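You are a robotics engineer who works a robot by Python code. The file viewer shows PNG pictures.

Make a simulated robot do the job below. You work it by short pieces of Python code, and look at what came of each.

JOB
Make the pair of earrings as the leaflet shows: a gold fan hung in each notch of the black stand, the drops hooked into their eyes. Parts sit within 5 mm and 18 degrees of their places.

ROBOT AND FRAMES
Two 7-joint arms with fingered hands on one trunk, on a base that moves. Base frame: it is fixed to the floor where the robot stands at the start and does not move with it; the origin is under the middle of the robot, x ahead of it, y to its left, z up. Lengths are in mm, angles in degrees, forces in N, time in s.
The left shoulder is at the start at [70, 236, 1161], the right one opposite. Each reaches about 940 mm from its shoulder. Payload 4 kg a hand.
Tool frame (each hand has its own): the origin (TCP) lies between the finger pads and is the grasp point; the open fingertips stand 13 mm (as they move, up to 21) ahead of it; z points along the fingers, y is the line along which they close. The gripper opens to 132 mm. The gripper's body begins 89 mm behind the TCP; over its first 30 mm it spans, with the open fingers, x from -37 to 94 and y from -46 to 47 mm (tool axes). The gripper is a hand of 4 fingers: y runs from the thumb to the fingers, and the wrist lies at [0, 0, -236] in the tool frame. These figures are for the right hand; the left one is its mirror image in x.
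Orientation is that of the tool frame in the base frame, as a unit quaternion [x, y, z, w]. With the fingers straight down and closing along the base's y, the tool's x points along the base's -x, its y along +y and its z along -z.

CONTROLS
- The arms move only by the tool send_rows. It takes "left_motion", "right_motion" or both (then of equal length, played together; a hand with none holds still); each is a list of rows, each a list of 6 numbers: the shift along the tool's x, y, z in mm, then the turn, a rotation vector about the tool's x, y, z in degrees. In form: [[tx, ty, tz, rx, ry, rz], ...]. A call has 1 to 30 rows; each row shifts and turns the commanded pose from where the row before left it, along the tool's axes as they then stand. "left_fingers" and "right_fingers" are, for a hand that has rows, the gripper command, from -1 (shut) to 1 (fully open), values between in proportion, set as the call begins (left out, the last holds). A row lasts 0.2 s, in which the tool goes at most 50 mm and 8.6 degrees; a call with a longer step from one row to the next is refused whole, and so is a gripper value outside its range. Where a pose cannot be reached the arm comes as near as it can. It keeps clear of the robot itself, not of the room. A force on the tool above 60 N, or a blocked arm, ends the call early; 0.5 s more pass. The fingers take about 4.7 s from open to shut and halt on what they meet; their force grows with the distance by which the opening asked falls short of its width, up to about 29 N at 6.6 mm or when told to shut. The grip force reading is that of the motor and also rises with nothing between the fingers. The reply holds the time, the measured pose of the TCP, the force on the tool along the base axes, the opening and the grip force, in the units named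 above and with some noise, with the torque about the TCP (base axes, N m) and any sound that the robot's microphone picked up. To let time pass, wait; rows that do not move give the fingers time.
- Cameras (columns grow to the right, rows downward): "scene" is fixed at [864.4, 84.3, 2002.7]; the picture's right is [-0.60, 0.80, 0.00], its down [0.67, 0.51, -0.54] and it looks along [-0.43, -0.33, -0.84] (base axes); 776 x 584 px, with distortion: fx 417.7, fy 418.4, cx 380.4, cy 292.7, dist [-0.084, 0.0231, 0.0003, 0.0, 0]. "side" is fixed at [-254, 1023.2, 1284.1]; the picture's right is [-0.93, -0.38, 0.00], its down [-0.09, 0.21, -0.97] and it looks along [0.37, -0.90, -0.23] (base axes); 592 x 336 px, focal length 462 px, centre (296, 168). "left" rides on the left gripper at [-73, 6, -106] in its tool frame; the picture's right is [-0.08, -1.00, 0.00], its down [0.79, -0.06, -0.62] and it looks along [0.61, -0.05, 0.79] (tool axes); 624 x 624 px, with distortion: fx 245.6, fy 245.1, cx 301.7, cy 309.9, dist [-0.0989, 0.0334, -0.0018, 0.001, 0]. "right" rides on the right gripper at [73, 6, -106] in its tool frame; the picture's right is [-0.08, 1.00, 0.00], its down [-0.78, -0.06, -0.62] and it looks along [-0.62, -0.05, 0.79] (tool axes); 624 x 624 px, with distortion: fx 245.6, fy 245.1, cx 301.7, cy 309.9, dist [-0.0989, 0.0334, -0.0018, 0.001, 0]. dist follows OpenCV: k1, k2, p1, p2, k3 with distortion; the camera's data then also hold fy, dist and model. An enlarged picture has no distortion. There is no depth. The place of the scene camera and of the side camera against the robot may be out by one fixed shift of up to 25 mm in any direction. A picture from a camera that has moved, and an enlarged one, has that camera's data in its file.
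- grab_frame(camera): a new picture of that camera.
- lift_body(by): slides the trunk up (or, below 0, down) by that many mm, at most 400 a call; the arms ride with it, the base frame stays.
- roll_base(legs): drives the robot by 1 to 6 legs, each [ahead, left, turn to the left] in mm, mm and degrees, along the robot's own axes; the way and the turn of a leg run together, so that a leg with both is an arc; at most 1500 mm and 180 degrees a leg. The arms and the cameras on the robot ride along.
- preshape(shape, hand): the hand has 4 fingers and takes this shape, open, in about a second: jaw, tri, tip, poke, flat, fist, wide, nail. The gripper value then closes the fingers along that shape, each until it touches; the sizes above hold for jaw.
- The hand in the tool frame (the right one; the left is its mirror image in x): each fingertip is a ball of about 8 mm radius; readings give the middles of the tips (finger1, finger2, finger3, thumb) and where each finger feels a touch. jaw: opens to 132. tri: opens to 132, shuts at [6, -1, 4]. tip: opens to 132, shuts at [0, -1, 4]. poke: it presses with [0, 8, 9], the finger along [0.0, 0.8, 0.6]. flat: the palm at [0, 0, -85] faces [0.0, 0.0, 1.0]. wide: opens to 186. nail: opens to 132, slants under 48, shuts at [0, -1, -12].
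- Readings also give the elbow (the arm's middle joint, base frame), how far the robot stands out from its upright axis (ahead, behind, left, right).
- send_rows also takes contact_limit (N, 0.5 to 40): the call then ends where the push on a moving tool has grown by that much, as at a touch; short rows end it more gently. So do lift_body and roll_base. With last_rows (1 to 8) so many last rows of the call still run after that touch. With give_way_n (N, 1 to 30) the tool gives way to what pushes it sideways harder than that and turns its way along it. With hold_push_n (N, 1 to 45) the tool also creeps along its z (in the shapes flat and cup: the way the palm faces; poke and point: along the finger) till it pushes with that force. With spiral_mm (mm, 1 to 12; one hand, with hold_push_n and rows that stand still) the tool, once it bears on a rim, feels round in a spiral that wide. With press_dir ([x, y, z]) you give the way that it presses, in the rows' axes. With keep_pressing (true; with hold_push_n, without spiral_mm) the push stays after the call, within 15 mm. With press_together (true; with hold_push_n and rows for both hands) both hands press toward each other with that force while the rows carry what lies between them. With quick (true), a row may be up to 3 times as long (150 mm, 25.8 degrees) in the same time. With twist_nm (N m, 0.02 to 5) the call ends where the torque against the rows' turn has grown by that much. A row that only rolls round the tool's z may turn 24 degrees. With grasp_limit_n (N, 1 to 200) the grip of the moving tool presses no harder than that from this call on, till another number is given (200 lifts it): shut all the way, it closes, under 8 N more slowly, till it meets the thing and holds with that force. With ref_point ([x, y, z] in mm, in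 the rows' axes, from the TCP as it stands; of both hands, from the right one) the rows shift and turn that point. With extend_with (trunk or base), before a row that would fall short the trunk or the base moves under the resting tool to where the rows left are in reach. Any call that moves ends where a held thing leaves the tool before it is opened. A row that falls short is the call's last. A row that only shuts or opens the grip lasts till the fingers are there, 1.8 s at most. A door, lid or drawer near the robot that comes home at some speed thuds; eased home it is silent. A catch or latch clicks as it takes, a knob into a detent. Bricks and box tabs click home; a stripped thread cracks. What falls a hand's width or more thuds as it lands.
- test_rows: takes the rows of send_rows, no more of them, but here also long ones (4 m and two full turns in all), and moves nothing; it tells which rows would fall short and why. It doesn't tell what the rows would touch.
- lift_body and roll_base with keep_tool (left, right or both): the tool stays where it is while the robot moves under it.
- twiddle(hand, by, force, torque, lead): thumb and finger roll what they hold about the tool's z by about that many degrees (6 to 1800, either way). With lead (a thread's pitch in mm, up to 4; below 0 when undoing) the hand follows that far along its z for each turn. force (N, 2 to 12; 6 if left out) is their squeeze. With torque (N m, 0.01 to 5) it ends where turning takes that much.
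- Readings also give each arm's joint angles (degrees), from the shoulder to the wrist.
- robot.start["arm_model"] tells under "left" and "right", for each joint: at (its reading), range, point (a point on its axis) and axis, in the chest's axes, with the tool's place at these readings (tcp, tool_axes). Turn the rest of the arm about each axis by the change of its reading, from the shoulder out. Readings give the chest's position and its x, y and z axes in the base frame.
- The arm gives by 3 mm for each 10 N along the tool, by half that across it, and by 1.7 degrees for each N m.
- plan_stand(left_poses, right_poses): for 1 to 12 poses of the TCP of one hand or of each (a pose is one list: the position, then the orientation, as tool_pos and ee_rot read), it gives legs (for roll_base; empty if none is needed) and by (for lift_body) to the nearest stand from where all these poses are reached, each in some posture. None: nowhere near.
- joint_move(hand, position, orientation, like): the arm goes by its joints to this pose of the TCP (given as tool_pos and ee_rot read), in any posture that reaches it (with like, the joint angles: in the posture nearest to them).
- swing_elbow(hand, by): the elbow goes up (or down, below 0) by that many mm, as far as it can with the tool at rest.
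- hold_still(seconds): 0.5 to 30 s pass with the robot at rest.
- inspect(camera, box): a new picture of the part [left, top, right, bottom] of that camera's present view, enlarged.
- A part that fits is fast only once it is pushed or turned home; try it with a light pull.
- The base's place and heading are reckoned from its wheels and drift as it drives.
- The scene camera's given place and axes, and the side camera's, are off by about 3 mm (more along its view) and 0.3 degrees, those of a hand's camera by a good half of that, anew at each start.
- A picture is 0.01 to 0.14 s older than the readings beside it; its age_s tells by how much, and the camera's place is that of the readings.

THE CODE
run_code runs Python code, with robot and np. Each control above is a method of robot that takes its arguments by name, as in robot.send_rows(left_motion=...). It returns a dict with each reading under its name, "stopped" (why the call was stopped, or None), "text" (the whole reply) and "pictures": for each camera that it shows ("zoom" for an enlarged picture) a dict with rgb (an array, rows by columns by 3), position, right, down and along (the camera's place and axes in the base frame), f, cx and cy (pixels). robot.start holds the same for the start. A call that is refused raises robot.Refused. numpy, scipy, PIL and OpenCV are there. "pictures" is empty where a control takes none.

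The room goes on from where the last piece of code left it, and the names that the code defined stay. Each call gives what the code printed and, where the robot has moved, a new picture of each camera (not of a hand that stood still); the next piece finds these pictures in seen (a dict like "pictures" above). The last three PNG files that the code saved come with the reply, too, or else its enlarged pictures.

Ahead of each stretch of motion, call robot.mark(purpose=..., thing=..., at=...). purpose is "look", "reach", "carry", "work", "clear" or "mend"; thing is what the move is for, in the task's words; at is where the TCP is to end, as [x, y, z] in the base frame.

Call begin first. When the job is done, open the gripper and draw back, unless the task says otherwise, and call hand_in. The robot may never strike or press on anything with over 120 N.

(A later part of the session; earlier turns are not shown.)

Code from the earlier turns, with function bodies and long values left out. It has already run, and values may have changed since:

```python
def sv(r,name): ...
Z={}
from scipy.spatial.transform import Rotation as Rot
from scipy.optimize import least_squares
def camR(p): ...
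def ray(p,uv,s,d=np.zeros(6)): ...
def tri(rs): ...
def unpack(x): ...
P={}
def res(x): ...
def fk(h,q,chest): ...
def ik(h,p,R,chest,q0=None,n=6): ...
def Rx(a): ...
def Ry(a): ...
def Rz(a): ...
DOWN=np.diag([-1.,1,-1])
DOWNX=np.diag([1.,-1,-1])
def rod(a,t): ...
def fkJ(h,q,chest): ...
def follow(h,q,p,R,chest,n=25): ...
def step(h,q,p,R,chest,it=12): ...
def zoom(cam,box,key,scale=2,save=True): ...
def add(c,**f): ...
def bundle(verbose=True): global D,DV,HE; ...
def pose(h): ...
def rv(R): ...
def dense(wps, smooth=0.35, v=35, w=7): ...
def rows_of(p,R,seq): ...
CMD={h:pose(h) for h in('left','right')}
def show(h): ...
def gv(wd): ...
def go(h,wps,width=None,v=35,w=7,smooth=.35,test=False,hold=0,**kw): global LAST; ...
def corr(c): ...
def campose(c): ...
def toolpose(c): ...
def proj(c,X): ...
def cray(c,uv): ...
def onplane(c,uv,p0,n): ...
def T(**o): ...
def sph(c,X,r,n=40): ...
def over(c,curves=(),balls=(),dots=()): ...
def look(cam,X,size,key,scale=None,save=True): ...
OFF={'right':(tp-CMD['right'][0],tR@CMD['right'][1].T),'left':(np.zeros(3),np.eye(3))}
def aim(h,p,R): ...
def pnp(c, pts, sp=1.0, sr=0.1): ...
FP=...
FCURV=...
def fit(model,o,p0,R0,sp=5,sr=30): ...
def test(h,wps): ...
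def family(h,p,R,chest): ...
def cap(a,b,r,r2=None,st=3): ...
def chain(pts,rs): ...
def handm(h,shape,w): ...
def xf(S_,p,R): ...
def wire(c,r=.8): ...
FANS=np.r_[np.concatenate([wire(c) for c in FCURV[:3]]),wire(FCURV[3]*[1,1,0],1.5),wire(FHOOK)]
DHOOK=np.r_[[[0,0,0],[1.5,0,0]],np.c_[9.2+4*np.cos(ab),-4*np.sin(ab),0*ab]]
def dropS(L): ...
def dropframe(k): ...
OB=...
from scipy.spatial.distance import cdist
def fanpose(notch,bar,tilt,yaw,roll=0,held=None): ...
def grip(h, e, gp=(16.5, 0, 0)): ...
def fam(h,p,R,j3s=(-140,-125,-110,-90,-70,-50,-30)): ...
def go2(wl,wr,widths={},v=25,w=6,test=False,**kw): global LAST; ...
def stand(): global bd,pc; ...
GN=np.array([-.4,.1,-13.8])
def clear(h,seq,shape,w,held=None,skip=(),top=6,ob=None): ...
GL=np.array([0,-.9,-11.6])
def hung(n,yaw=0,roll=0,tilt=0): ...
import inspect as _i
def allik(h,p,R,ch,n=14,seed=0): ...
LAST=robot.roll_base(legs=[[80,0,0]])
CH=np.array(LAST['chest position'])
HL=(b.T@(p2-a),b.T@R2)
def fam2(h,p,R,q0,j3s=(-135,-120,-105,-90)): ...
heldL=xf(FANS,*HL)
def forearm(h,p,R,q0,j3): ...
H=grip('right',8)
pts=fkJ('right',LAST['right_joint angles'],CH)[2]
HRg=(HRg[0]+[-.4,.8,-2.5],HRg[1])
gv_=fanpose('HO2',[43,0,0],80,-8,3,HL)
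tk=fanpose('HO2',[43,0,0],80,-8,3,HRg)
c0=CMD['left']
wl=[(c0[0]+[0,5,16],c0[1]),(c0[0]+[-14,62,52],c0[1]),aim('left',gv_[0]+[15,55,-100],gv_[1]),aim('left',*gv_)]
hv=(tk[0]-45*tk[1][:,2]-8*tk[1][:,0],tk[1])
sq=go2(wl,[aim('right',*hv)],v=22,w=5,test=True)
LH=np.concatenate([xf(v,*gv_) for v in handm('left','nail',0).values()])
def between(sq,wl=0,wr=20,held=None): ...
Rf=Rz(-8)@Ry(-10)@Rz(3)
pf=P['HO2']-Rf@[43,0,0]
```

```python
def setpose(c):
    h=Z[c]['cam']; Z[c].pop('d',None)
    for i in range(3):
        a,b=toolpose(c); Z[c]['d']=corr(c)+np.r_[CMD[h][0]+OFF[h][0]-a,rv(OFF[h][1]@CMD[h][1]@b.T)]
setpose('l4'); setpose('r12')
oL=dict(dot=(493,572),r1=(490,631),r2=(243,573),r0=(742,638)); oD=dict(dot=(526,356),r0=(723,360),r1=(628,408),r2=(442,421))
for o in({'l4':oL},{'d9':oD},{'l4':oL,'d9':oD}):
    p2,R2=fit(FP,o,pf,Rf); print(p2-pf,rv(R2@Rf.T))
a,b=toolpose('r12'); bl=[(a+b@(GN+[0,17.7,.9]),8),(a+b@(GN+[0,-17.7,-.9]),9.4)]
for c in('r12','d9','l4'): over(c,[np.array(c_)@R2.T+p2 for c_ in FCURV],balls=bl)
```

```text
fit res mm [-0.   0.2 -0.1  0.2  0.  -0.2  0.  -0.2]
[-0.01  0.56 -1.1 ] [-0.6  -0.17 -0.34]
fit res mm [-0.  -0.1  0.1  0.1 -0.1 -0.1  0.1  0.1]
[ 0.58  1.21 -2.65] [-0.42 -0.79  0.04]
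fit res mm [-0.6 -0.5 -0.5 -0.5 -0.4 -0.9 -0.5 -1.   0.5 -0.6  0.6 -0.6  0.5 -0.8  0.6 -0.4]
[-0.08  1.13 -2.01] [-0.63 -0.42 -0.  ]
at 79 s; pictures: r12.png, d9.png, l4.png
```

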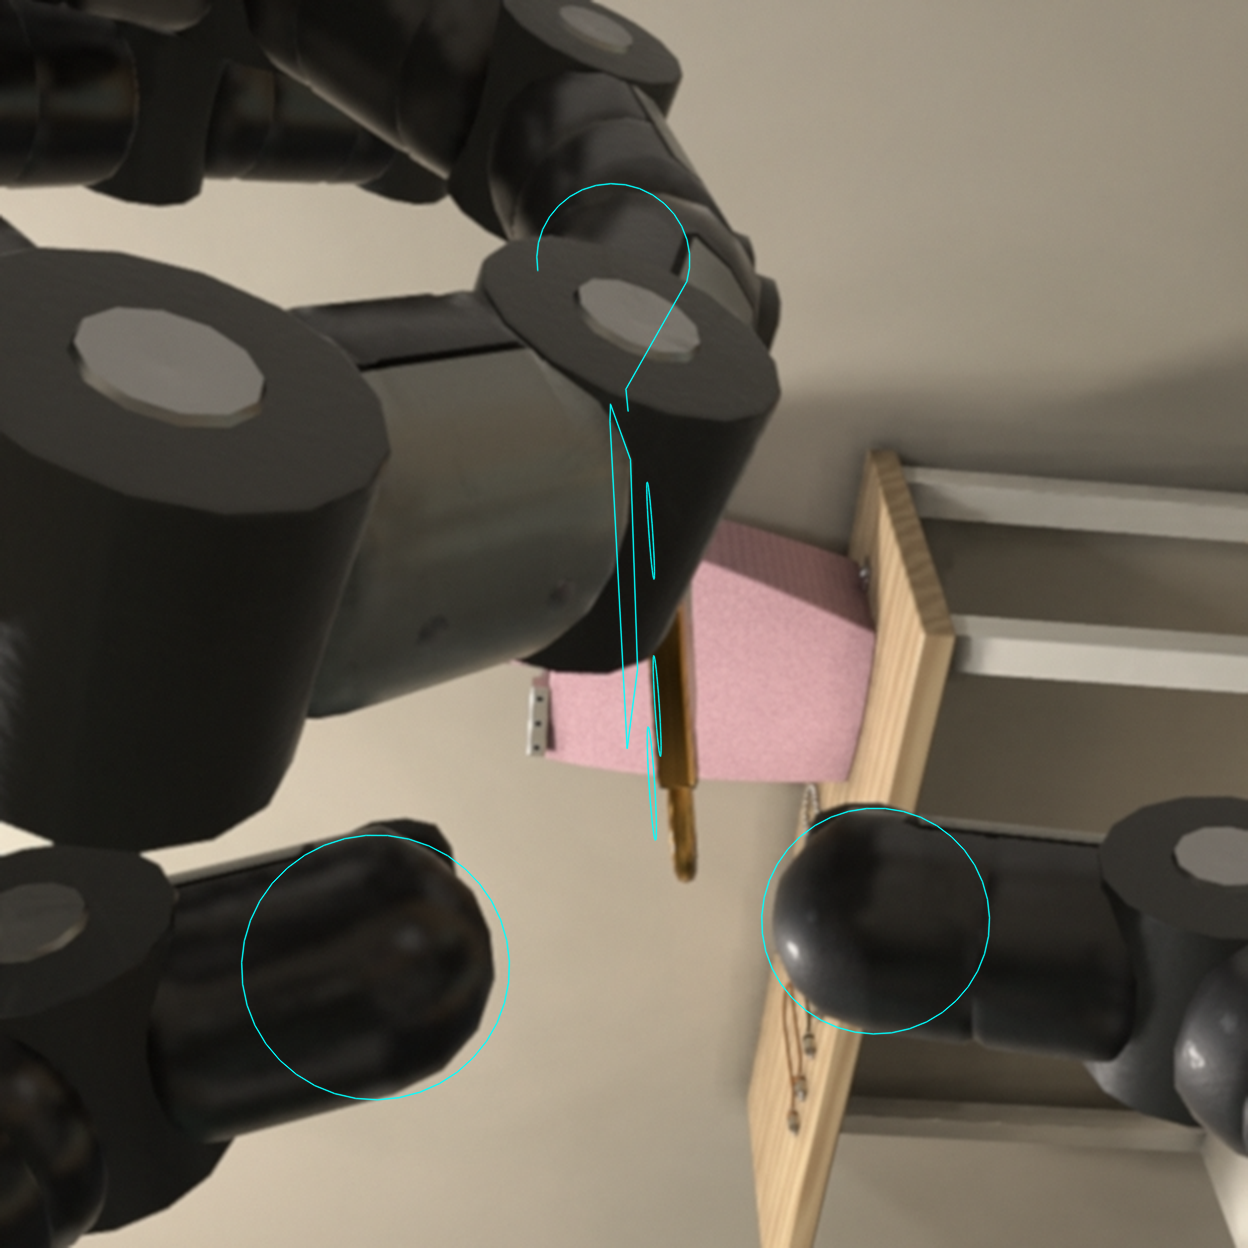

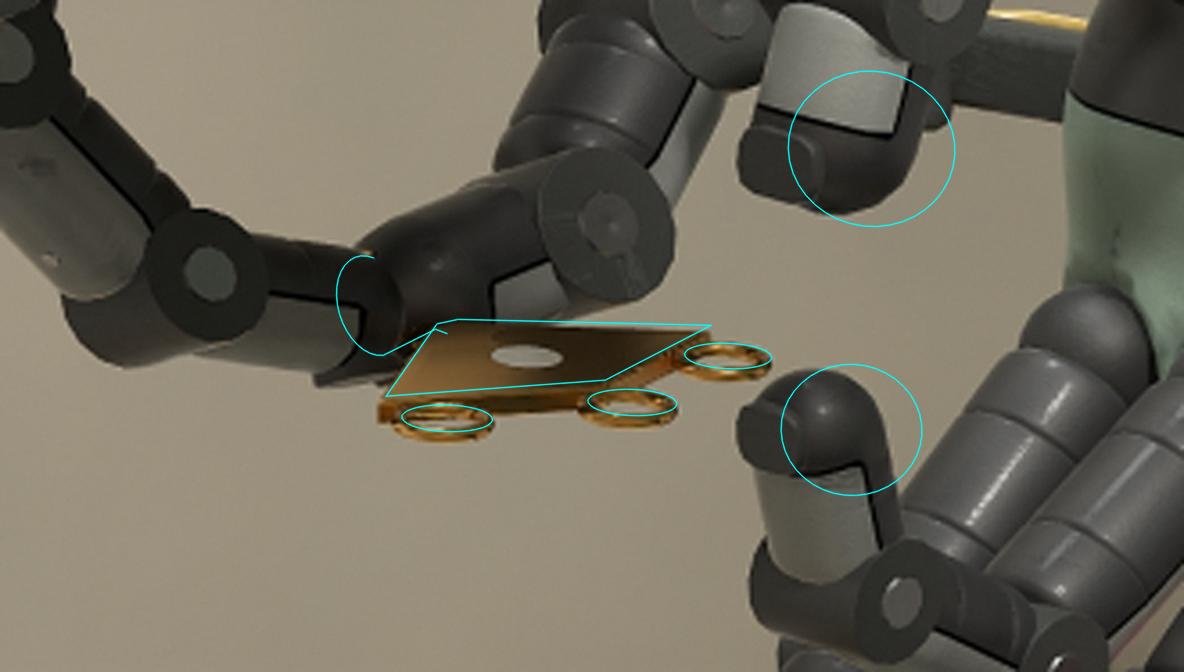

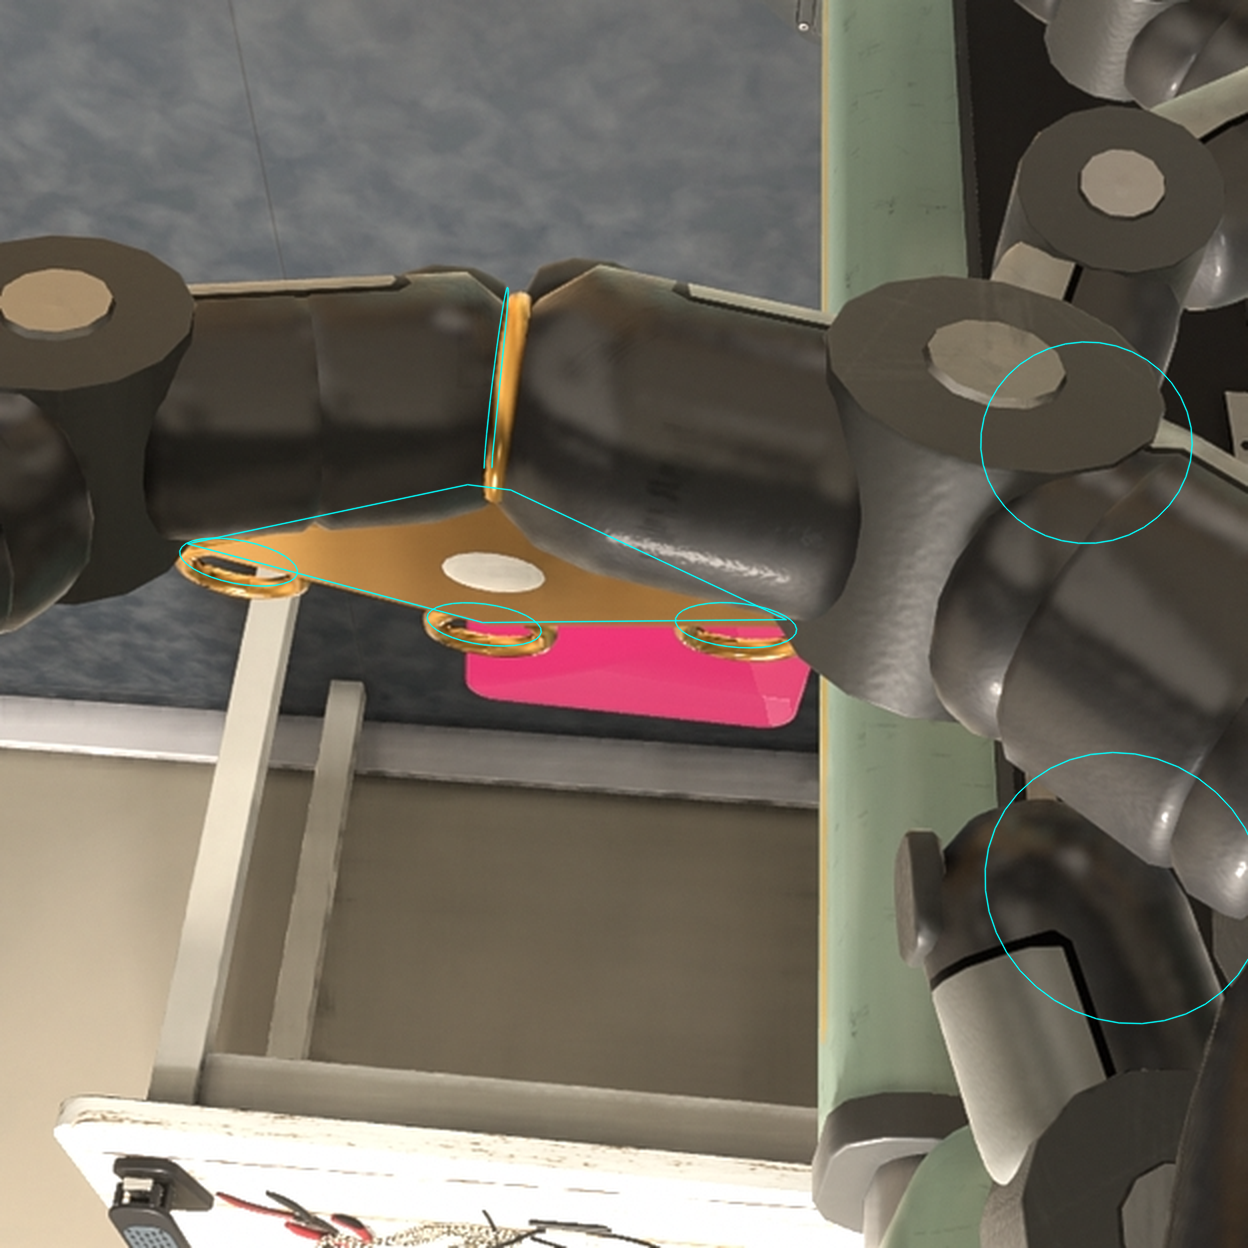

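```python
c0w=p2+R2@FP['c0']; r0x=p2+R2@FP['r0x']
def f(d):
    return np.r_[(proj('r12',c0w-d)[0]-[662,785])/14,(proj('d9',(bl[0][0]+bl[1][0])/2+d)[0]-[826+4.5,285.5-5])/8,(proj('l4',bl[1][0]-b[:,1]*.9+d)[0]-[1055-6,935-9])/14]
s=least_squares(f,np.zeros(3)); print(s.x,s.fun)
OFF['right']=(OFF['right'][0]+s.x,OFF['right'][1])
Rt=R2@HRg[1].T; tk=(p2-Rt@HRg[0],Rt)
robot.mark(purpose='reach',thing='second gold fan (take it over by its plate)',at=[float(v) for v in tk[0].round()])
go('right',[aim('right',tk[0]-28*Rt[:,2]-7*Rt[:,0],Rt),aim('right',*tk)],v=8)
look('right',p2+R2@[16,0,0],70,'r12',2); look('left',p2+R2@[16,0,0],80,'l4',2); look('side',p2+R2@[18,-10,0],80,'d9',2);
```

```text
[-0.31  5.21  2.32] [-0.31 -0.13 -0.04 -0.35 -0.1  -0.08]
t 81.0 stop None pos [ 634.8  148.6 1054.5] err [-0.84  2.09  0.69] [0.22 0.15 0.33] F [1.0, -0.1, -0.1] w 17.7 gf 0.1 
 tips [[23.4, 98.6, -9.4], [-0.3, 18.1, -11.2], [-23.0, 101.1, -10.7], [-0.1, -18.3, -11.6]] q [82.4, 28.9, -97.7, 110.8, 4.3, 9.9, -111.1] elbow [562.2, -435.9, 1116.9] chest [185.3, -59.2, 1162.8]
 > left_touch: [-, [0.8, -1.4, -10.6], -, [-1.2, -1.8, -11.9]]
 > right joints allow a turn about the tool's z of: [310.0, -80.0]
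at 81 s; pictures: scene, right, side, r12.png, l4.png, d9.png
```

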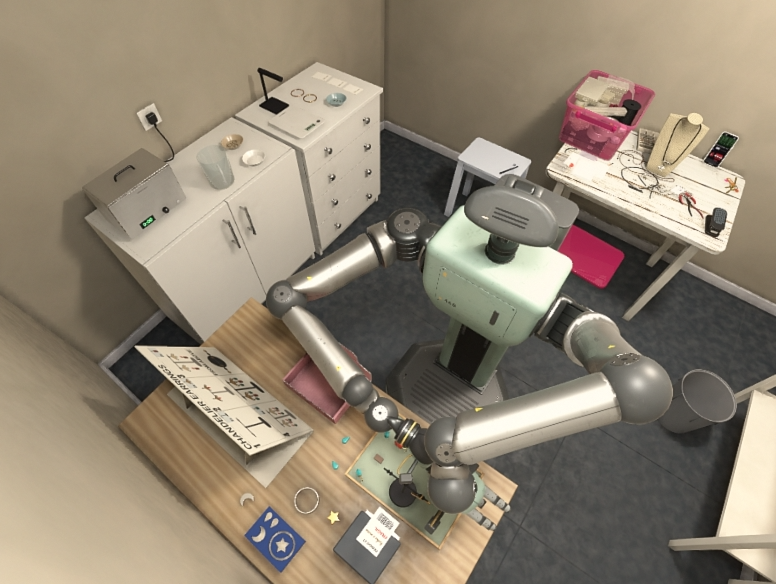

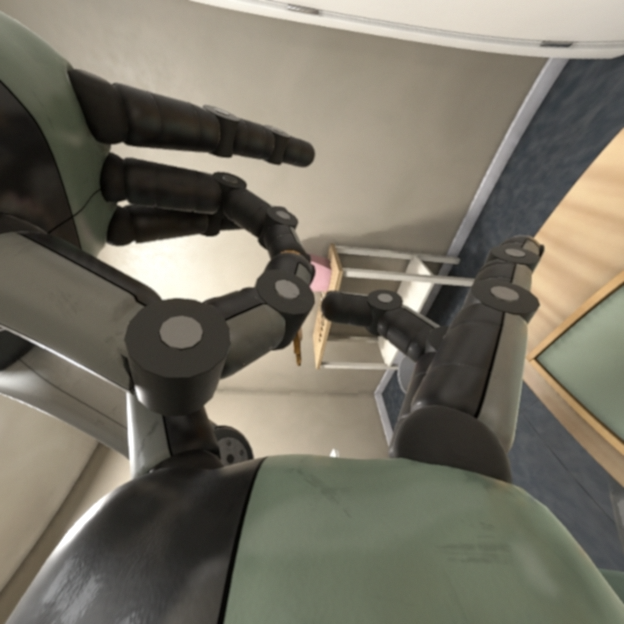

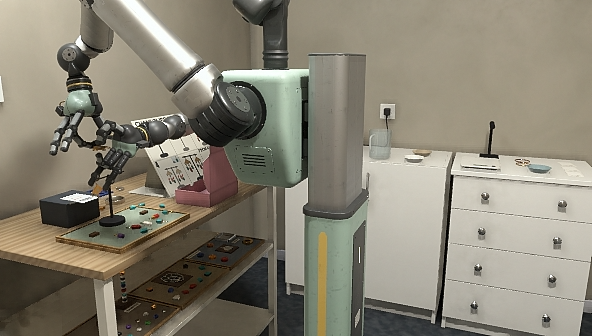

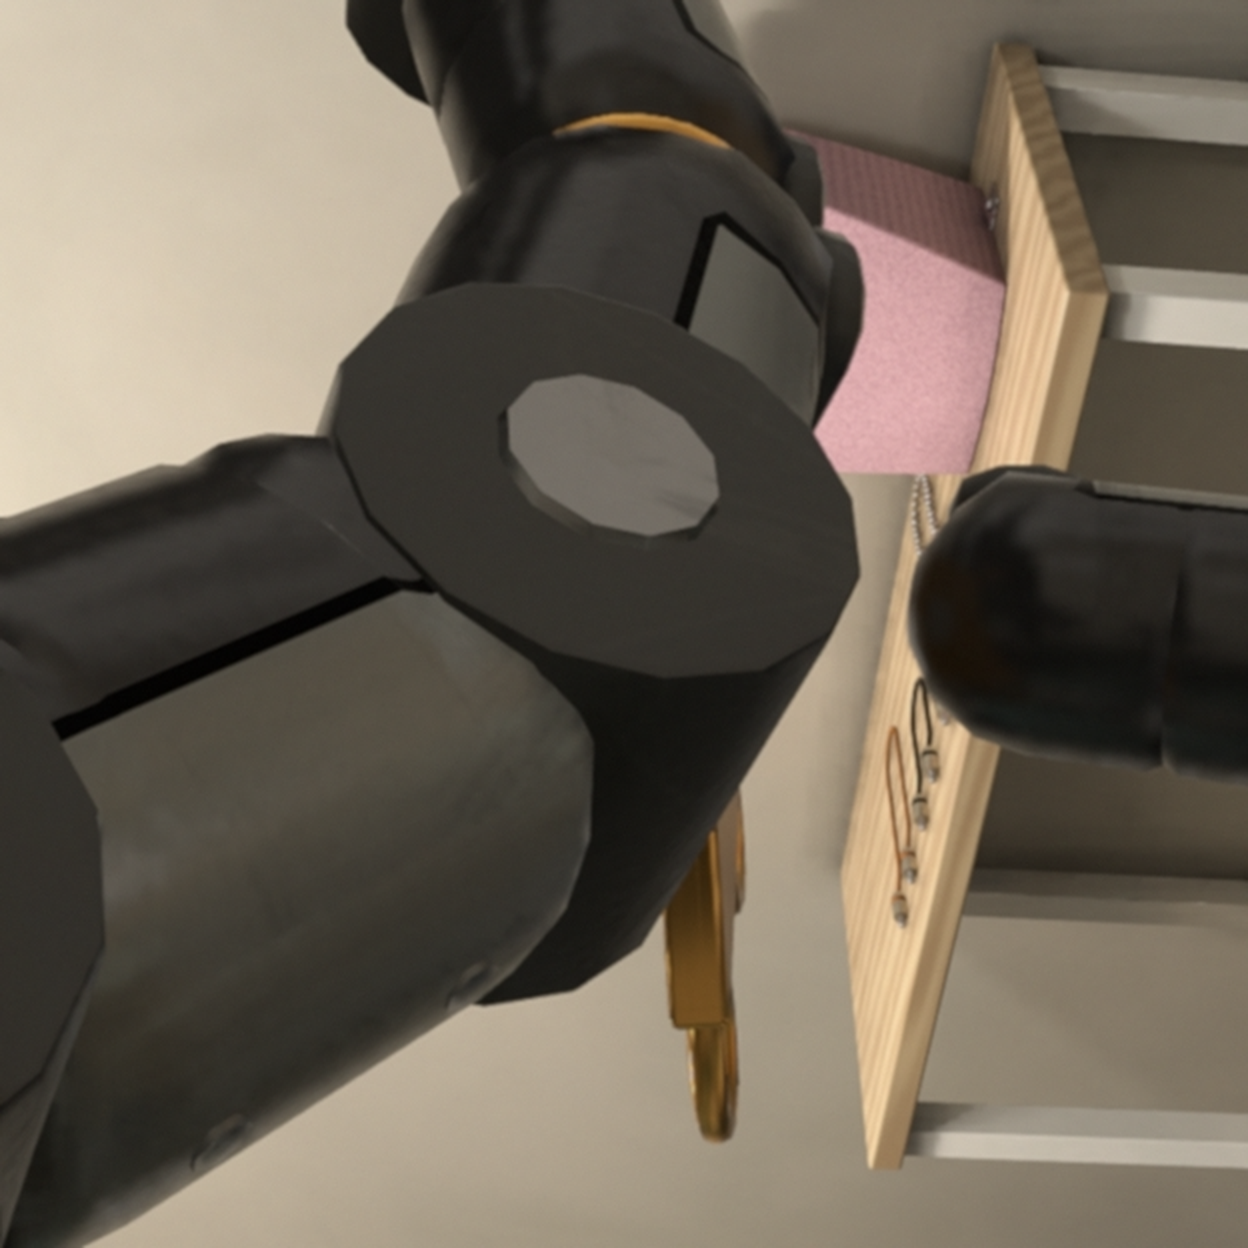

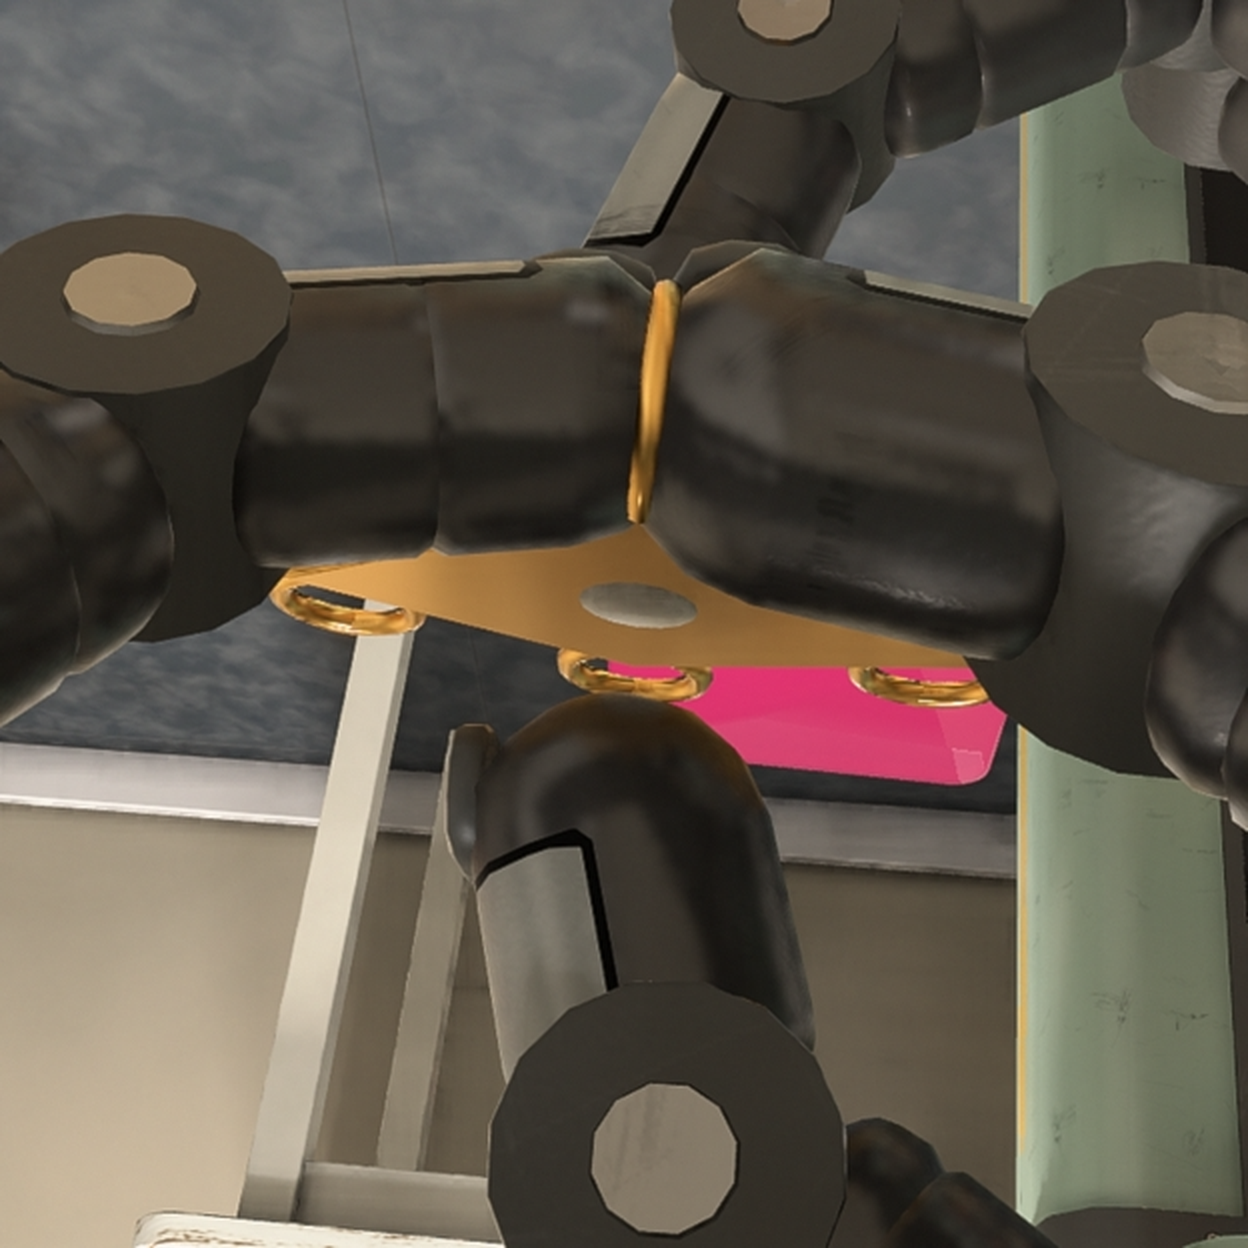

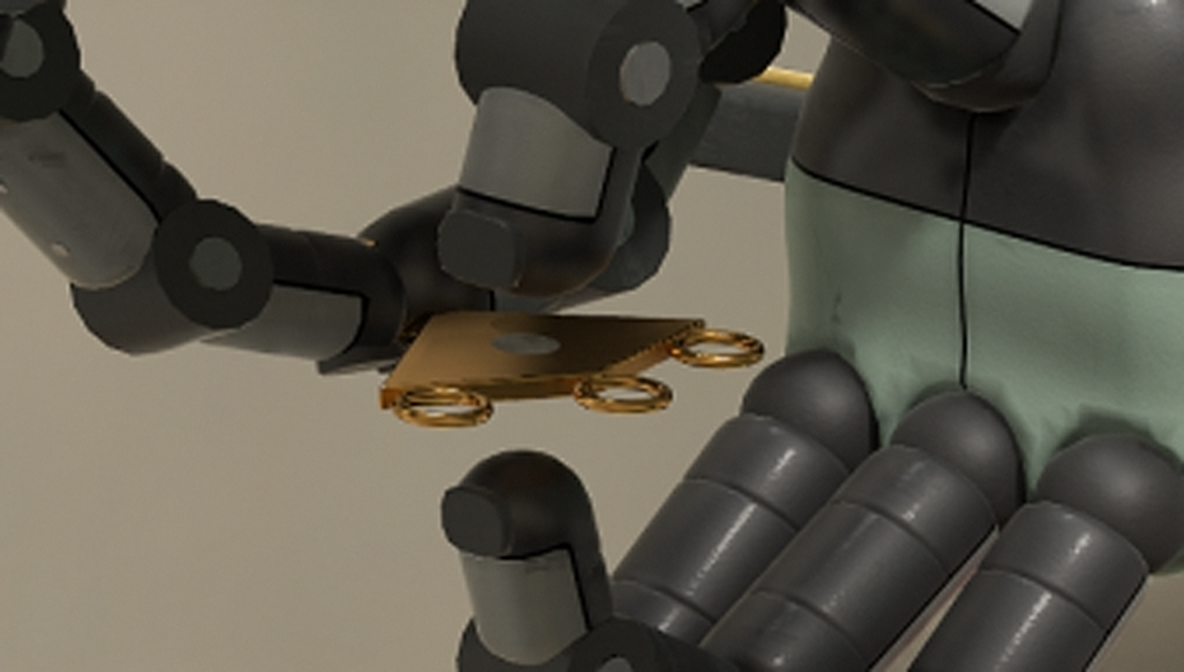

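```python
OFF['right']=(OFF['right'][0]-1.9*R2[:,2],OFF['right'][1])
go('right',[aim('right',*tk)],width=0,hold=5,grasp_limit_n=3)
look('left',p2+R2@[16,0,0],80,'l4',2); look('side',p2+R2@[18,-10,0],80,'d9',2);
```

```text
t 83.6 stop None pos [ 635.5  149.1 1056. ] err [0.2  2.52 0.32] [0.22 0.15 0.33] F [-0.8, 1.1, 0.3] w 0.0 gf 2.9 
 tips [[22.8, 90.6, -3.7], [-0.1, 6.7, -9.9], [-23.1, 95.4, -6.0], [0.0, -10.0, -12.0]] q [82.6, 28.8, -97.5, 110.7, 4.1, 9.9, -110.8] elbow [567.2, -437.8, 1117.5] chest [185.3, -59.3, 1162.8]
 > left_mean force: [0.58, -0.07, 0.2]
 > left_touch: [-, [0.0, -1.7, -10.7], -, [0.0, -2.3, -12.2]]
 > right_mean force: [-0.72, 0.24, -0.19]
 > right_touch: [-, [0.0, 0.5, -11.4], -, [0.2, -2.2, -12.1]]
 > right joints allow a turn about the tool's z of: [310.0, -80.0]
at 84 s; pictures: scene, right, side, l4.png, d9.png
```

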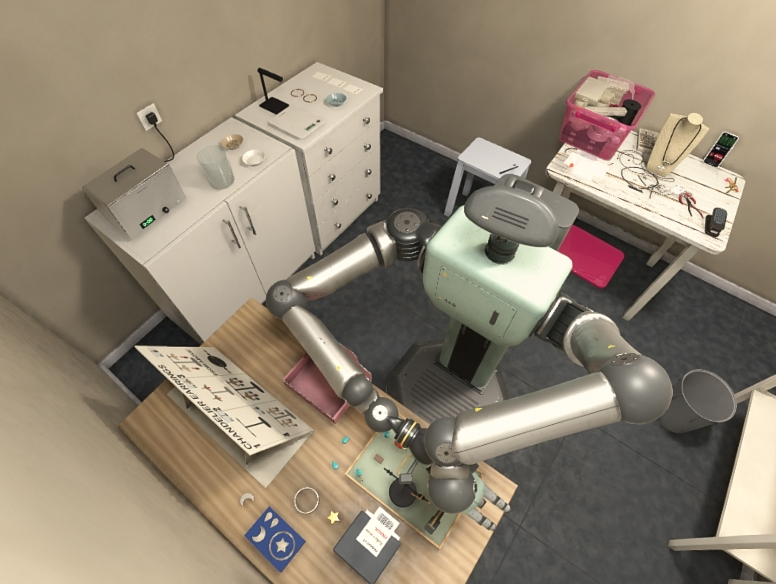

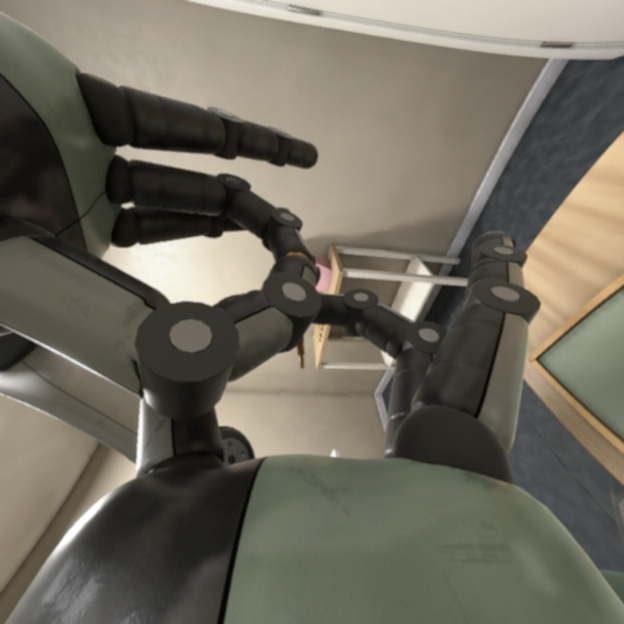

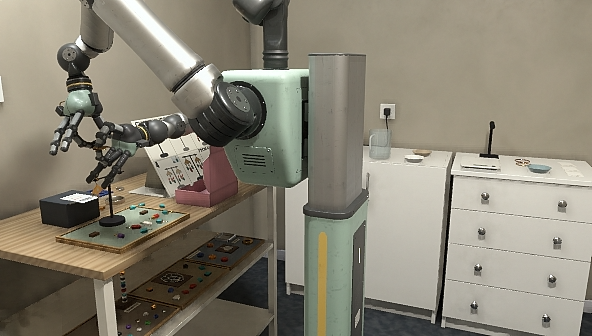

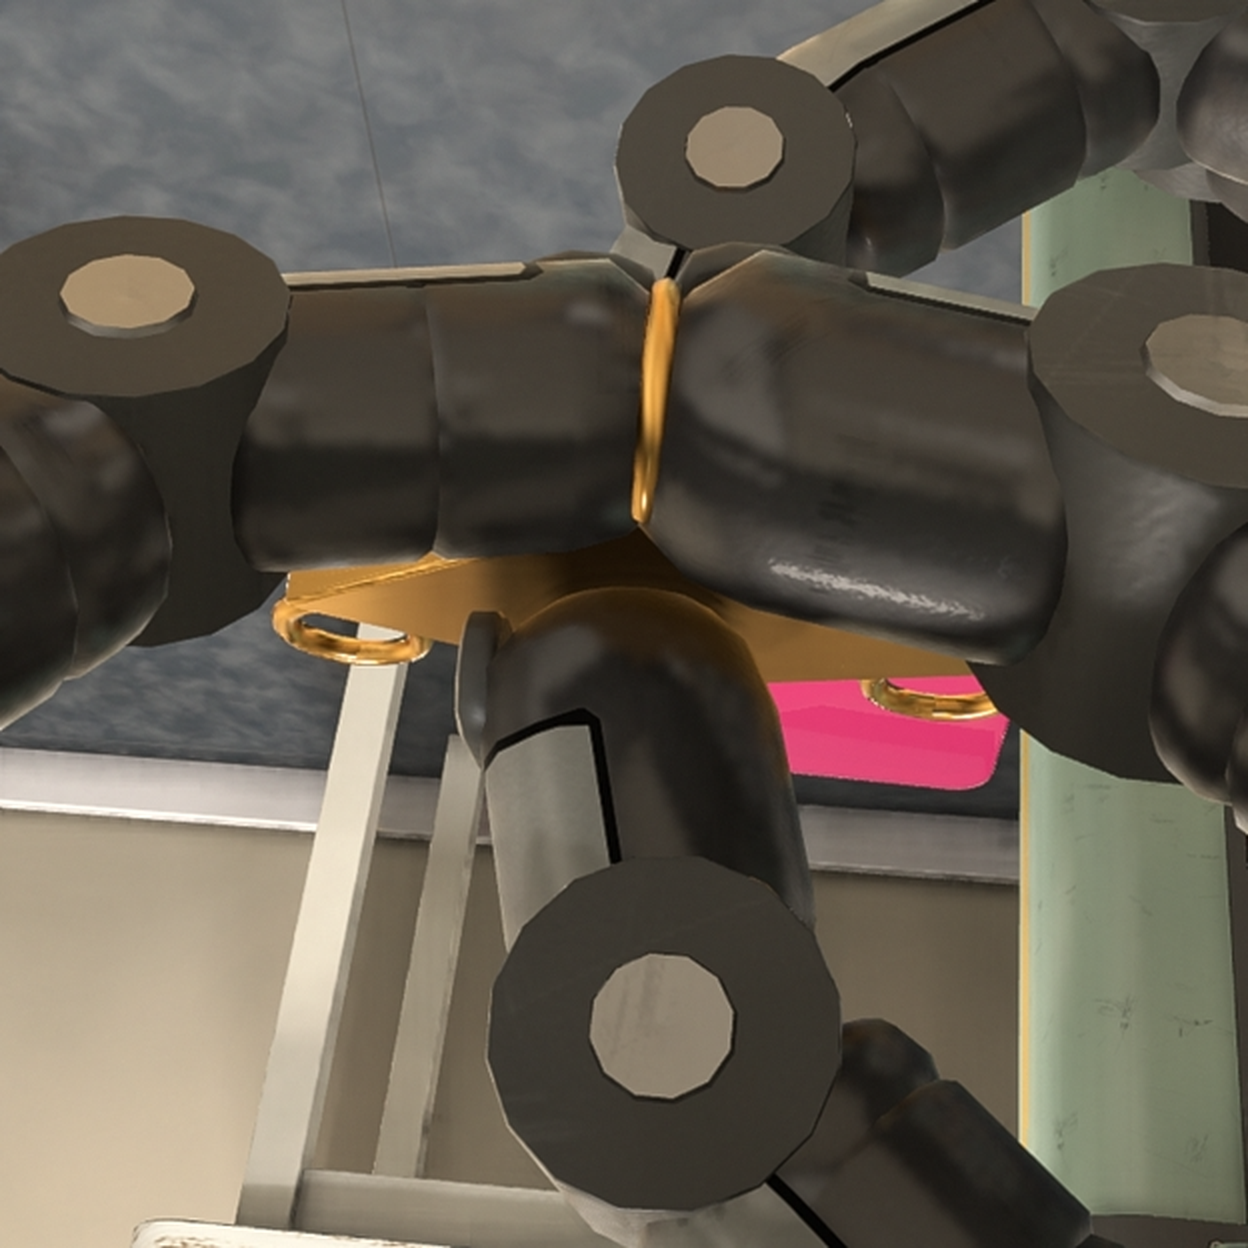

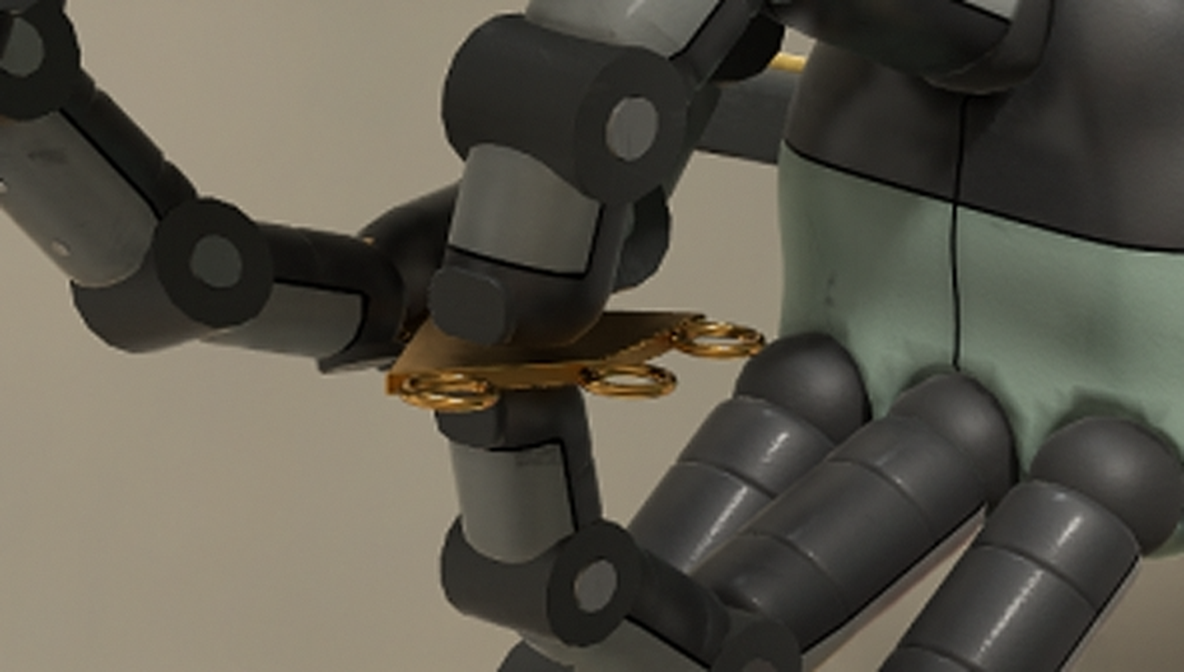

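```python
print(np.array(DHOOK).round(1).tolist()); print([np.array(c).round(1).tolist() for c in FCURV if len(c)<9]); print({k:len(v) for k,v in OB.items()}); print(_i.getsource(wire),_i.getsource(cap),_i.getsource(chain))
BD=np.array([[0,1,0],[0,0,1],[1,0,0.]])
def dgrip(L,lam,typ='a',gx=None,rx=-3.5):
    # drop frame in the left tool frame
    Rt=Ry(lam)@(DOWNX if typ=='a' else DOWN)@Rx(rx); g=np.array([gx if gx is not None else -(L-3)/2,0,3.4])
    return GL-Rt.T@g,Rt.T
def drot(phi,rho,tw):
    d=Rx(rho)@Ry(phi)@[0,0,1]; ax=np.cross([0,0,1],d); n=np.linalg.norm(ax)
    return Rot.from_rotvec(ax/max(n,1e-9)*np.arctan2(n,d[2])).as_matrix()@Rz(tw)@BD
def dpose(Wp,wd,Rd,H):
    p=np.array(Wp)-Rd@np.array([9.2+wd[0],wd[1],0]); Rt=Rd@H[1].T; return p-Rt@H[0],Rt
def hungdrop(E,L): return xf(dropS(L),np.array(E)-[0,0,4.8+2.4+9.2],BD)
EY={n+k:P['n'+n]+[0,y,-46.6+u] for n in'AB' for k,u,y in(('m',0,0),('-',7,-20.1),('+',7,20.1))}
OB['hungA']=xf(FANS,*hung('nA')); OB.pop('fanB',None)
from scipy.spatial import cKDTree
def mind(A,So):
    return (cdist(A[:,:3],So[:,:3])-A[:,3:]-So[:,3]).min()
def floord(A):
    on=(A[:,0]>545-A[:,3])&(A[:,0]<775+A[:,3])&(A[:,1]>-115-A[:,3])&(A[:,1]<190+A[:,3]); return (A[:,2]-A[:,3]-np.where(on,815,803)).min()
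HM=np.concatenate(list(handm('left','nail',14).values())); print(len(HM))
import time,itertools
def scan(eye,L,have,lams=(-30,-15,0,15)):
    So=np.concatenate([OB[k][::2] for k in('bar','post','base','box','hungA','hungB','W','P')]+[hungdrop(EY[e],29 if e[1]=='m' else 22)[::2] for e in have]); out=[]
    for lam in lams:
        H=dgrip(L,lam)
        for tw in(0,15,30,45):
            row=[]
            for phi in(20,35,50,65,80):
                best=(-99,0)
                for rho in(0,12,24,36):
                    Rd=drot(phi,rho,tw); Wp=EY[eye]+Rx(rho*.7)@[0,0,-4.8]
                    A=xf(HM,*dpose(Wp,(-5,-4),Rd,H)); d=min(floord(A)-8,mind(A,So)); best=max(best,(round(d),rho))
                row.append(best)
            print(eye,'lam',lam,'tw',tw,row)
t0=time.time(); scan('Am',29,[]); print(time.time()-t0)
```

```text
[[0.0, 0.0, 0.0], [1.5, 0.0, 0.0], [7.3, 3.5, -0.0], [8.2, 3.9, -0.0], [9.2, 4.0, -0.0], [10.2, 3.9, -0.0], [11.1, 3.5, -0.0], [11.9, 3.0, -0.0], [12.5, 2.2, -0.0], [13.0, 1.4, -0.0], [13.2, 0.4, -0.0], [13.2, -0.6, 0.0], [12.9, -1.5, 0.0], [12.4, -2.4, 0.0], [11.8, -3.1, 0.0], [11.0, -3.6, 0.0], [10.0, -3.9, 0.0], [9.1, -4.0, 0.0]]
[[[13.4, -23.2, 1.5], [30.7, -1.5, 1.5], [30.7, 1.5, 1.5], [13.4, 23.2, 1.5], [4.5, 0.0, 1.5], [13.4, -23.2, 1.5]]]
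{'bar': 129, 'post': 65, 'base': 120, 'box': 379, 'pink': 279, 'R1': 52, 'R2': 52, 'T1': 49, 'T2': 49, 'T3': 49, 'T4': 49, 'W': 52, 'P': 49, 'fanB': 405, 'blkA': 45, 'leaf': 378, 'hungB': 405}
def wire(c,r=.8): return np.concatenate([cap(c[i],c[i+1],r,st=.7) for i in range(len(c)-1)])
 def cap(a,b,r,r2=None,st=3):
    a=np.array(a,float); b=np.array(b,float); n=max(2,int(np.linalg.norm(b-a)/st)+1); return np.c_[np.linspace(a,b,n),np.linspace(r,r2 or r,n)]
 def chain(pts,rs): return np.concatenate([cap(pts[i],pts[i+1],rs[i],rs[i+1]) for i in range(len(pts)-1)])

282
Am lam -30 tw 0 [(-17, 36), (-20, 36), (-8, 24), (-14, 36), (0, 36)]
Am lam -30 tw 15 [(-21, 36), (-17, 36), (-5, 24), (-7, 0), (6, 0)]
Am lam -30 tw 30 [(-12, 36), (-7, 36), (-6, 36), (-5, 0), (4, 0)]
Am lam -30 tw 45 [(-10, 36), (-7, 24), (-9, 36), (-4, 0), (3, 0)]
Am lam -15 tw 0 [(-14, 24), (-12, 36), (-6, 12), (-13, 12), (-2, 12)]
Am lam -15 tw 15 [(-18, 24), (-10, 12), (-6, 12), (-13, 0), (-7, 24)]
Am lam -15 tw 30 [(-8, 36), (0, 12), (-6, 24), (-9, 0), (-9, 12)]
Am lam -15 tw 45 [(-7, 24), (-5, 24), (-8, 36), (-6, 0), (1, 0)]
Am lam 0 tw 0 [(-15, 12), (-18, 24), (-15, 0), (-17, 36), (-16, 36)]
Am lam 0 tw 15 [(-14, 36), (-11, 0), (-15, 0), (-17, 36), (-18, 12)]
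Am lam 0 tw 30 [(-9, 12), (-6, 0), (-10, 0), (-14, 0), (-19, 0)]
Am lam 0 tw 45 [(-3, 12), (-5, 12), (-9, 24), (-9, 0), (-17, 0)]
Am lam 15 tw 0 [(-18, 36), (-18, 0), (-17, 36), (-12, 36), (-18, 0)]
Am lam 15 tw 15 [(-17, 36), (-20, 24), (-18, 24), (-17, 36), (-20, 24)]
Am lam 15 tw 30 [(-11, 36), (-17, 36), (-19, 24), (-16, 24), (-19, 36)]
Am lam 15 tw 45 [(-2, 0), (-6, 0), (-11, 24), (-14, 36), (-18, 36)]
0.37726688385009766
at 84 s; pictures: none, as the robot has not moved
```

```python
Mh=handm('left','nail',14)
web=np.array([[0,y,z,6] for y in range(-45,46,10) for z in range(-80,-25,10) if abs(y)<58-abs(z+50)*.9],float)
HMw=np.r_[HM,web]
def twist(Rd):
    q=Rot.from_matrix(Rd@BD.T).as_quat(); q=q*np.sign(q[3]); return np.degrees(2*np.arctan2(q[2],q[3])),np.degrees(np.arccos(Rd[2,0]))
def DR(psi,phi,rho): return Rz(psi)@Rx(rho)@Ry(phi)@BD
def scan(eye,L,have,lams=(-30,-15,0),typ='a',psis=(10,20,30,40,50),phis=(20,35,50,65,80,95),rhos=(-10,0,10,20,30)):
    So=np.concatenate([OB[k][::2] for k in('bar','post','base','box','hungA','hungB','W','P')]+[hungdrop(EY[e],29 if e[1]=='m' else 22)[::2] for e in have])
    for lam in lams:
        H=dgrip(L,lam,typ)
        for psi in psis:
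            row=[]
            for phi in phis:
                best=(-99,0)
                for rho in rhos:
                    Rd=DR(psi,phi,rho); Wp=EY[eye]+[0,0,-4.8]
                    A=xf(HMw,*dpose(Wp,(-5,-4),Rd,H)); d=min(floord(A)-6,mind(A,So)); best=max(best,(round(d),rho,round(twist(Rd)[0])))
                row.append(best)
            print(eye,'lam',lam,'psi',psi,row)
scan('Am',29,[]); scan('A+',22,['Am','Bm']); scan('A-',22,['Am','Bm'])
```

```text
Am lam -30 psi 10 [(-23, 30, 15), (-9, 30, 20), (-11, 30, 24), (-3, 10, 16), (9, 20, 27), (7, 10, 21)]
Am lam -30 psi 20 [(-23, 30, 25), (-9, 30, 30), (-12, 30, 34), (3, 20, 33), (8, 30, 45), (7, 0, 20)]
Am lam -30 psi 30 [(-23, 30, 35), (-13, 30, 40), (-5, 30, 44), (9, 30, 49), (7, 30, 55), (6, 0, 30)]
Am lam -30 psi 40 [(-23, 30, 45), (-11, 30, 50), (2, 30, 54), (9, 30, 59), (7, 10, 48), (6, -10, 29)]
Am lam -30 psi 50 [(-23, 30, 55), (-9, 30, 60), (8, 30, 64), (7, 20, 63), (5, 10, 58), (5, -10, 39)]
Am lam -15 psi 10 [(-15, 20, 14), (-10, 20, 16), (-8, 20, 19), (-9, 30, 29), (-2, 20, 27), (-1, 20, 32)]
Am lam -15 psi 20 [(-9, 30, 25), (-5, 30, 30), (-14, 30, 34), (-1, 30, 39), (9, 20, 37), (6, 10, 31)]
Am lam -15 psi 30 [(-6, 30, 35), (-9, 20, 36), (-7, 30, 44), (6, 30, 49), (7, 30, 55), (6, 0, 30)]
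Am lam -15 psi 40 [(-8, 30, 45), (-12, 30, 50), (0, 30, 54), (9, 30, 59), (7, 10, 48), (5, 0, 40)]
Am lam -15 psi 50 [(-13, 30, 55), (-5, 30, 60), (6, 30, 64), (7, 20, 63), (5, 10, 58), (3, 0, 50)]
Am lam 0 psi 10 [(-17, 20, 14), (-16, 10, 13), (-7, 0, 10), (-15, 10, 16), (-4, 0, 10), (-11, 0, 10)]
Am lam 0 psi 20 [(-16, 30, 25), (-9, 10, 23), (-8, 10, 25), (-7, 20, 33), (-2, 0, 20), (-5, 30, 53)]
Am lam 0 psi 30 [(-7, 20, 34), (-6, 10, 33), (-11, 30, 44), (0, 20, 43), (5, 10, 38), (1, 20, 52)]
Am lam 0 psi 40 [(-5, 20, 44), (-11, 10, 43), (-3, 30, 54), (9, 30, 59), (7, 10, 48), (5, 0, 40)]
Am lam 0 psi 50 [(-9, 10, 52), (-7, 30, 60), (4, 30, 64), (7, 20, 63), (5, 10, 58), (3, 0, 50)]
A+ lam -30 psi 10 [(-13, 30, 15), (-11, 30, 20), (-9, 20, 19), (-12, 30, 29), (3, 0, 10), (3, 30, 43)]
A+ lam -30 psi 20 [(-13, 30, 25), (-16, 20, 26), (-9, 20, 29), (-8, 30, 39), (4, 10, 28), (3, 10, 31)]
A+ lam -30 psi 30 [(-13, 30, 35), (-16, 30, 40), (-12, 30, 44), (-4, 30, 49), (5, 10, 38), (3, 0, 30)]
A+ lam -30 psi 40 [(-17, 30, 45), (-13, 30, 50), (-8, 30, 54), (0, 30, 59), (4, 10, 48), (3, 0, 40)]
A+ lam -30 psi 50 [(-13, 30, 55), (-11, 30, 60), (-4, 30, 64), (2, 30, 69), (2, 10, 58), (1, 10, 61)]
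A+ lam -15 psi 10 [(-7, 30, 15), (-7, 20, 16), (-14, 10, 15), (-13, 30, 29), (-2, 0, 10), (3, 20, 32)]
A+ lam -15 psi 20 [(-5, 20, 24), (-10, 30, 30), (-7, 10, 25), (-9, 30, 39), (2, 0, 20), (3, 10, 31)]
A+ lam -15 psi 30 [(-7, 30, 35), (-12, 10, 33), (-11, 10, 35), (-4, 30, 49), (5, 10, 38), (3, 0, 30)]
A+ lam -15 psi 40 [(-10, 30, 45), (-11, 20, 46), (-8, 30, 54), (0, 30, 59), (4, 10, 48), (3, 0, 40)]
A+ lam -15 psi 50 [(-12, 30, 55), (-11, 30, 60), (-4, 30, 64), (2, 30, 69), (2, 10, 58), (1, 0, 50)]
A+ lam 0 psi 10 [(-10, 20, 14), (-9, 20, 16), (-9, 20, 19), (-11, 0, 10), (-7, 0, 10), (-10, 20, 32)]
A+ lam 0 psi 20 [(-9, 20, 24), (-9, 20, 26), (-13, 0, 20), (-9, 30, 39), (-1, 20, 37), (-2, 30, 53)]
A+ lam 0 psi 30 [(-8, 20, 34), (-10, 30, 40), (-7, 0, 30), (-5, 30, 49), (3, 20, 47), (2, 10, 41)]
A+ lam 0 psi 40 [(-10, 20, 44), (-10, 0, 40), (-9, 30, 54), (-1, 30, 59), (4, 10, 48), (3, 0, 40)]
A+ lam 0 psi 50 [(-11, 20, 54), (-7, 0, 50), (-5, 30, 64), (2, 30, 69), (2, 10, 58), (1, 0, 50)]
A- lam -30 psi 10 [(-17, 30, 15), (-8, 30, 20), (-12, 20, 19), (-13, 30, 29), (-1, 0, 10), (3, 30, 43)]
A- lam -30 psi 20 [(-13, 30, 25), (-10, 30, 30), (-14, 30, 34), (-9, 30, 39), (2, 0, 20), (3, 10, 31)]
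A- lam -30 psi 30 [(-13, 30, 35), (-15, 30, 40), (-13, 30, 44), (-6, 30, 49), (4, 0, 30), (3, 0, 30)]
A- lam -30 psi 40 [(-13, 30, 45), (-11, 30, 50), (-10, 30, 54), (-2, 30, 59), (5, 0, 40), (4, -10, 29)]
A- lam -30 psi 50 [(-15, 30, 55), (-10, 30, 60), (-6, 30, 64), (1, 30, 69), (5, 0, 50), (3, -10, 39)]
A- lam -15 psi 10 [(-19, 30, 15), (-13, 30, 20), (-12, 30, 24), (-8, 0, 10), (-5, 30, 35), (-2, 10, 21)]
A- lam -15 psi 20 [(-8, 30, 25), (-8, 30, 30), (-10, 10, 25), (-8, 0, 20), (0, 0, 20), (3, 10, 31)]
A- lam -15 psi 30 [(-6, 30, 35), (-13, 30, 40), (-13, 30, 44), (-6, 30, 49), (2, 30, 55), (3, 0, 30)]
A- lam -15 psi 40 [(-10, 20, 44), (-11, 30, 50), (-10, 30, 54), (-3, 30, 59), (4, 30, 65), (3, 0, 40)]
A- lam -15 psi 50 [(-10, 30, 55), (-9, 30, 60), (-7, 30, 64), (1, 30, 69), (5, 0, 50), (2, 0, 50)]
A- lam 0 psi 10 [(-19, 20, 14), (-20, 10, 13), (-17, 30, 24), (-18, 10, 16), (-12, 20, 27), (-10, 20, 32)]
A- lam 0 psi 20 [(-17, 10, 22), (-13, 30, 30), (-13, 20, 29), (-10, 30, 39), (-9, 30, 45), (-9, 0, 20)]
A- lam 0 psi 30 [(-6, 10, 32), (-9, 30, 40), (-9, 0, 30), (-7, 30, 49), (-1, 20, 47), (2, 10, 41)]
A- lam 0 psi 40 [(-8, 30, 45), (-12, 0, 40), (-10, 30, 54), (-3, 30, 59), (4, 30, 65), (3, 0, 40)]
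A- lam 0 psi 50 [(-14, 30, 55), (-9, 30, 60), (-7, 30, 64), (0, 30, 69), (4, 30, 75), (2, 0, 50)]
at 84 s; pictures: none, as the robot has not moved
```

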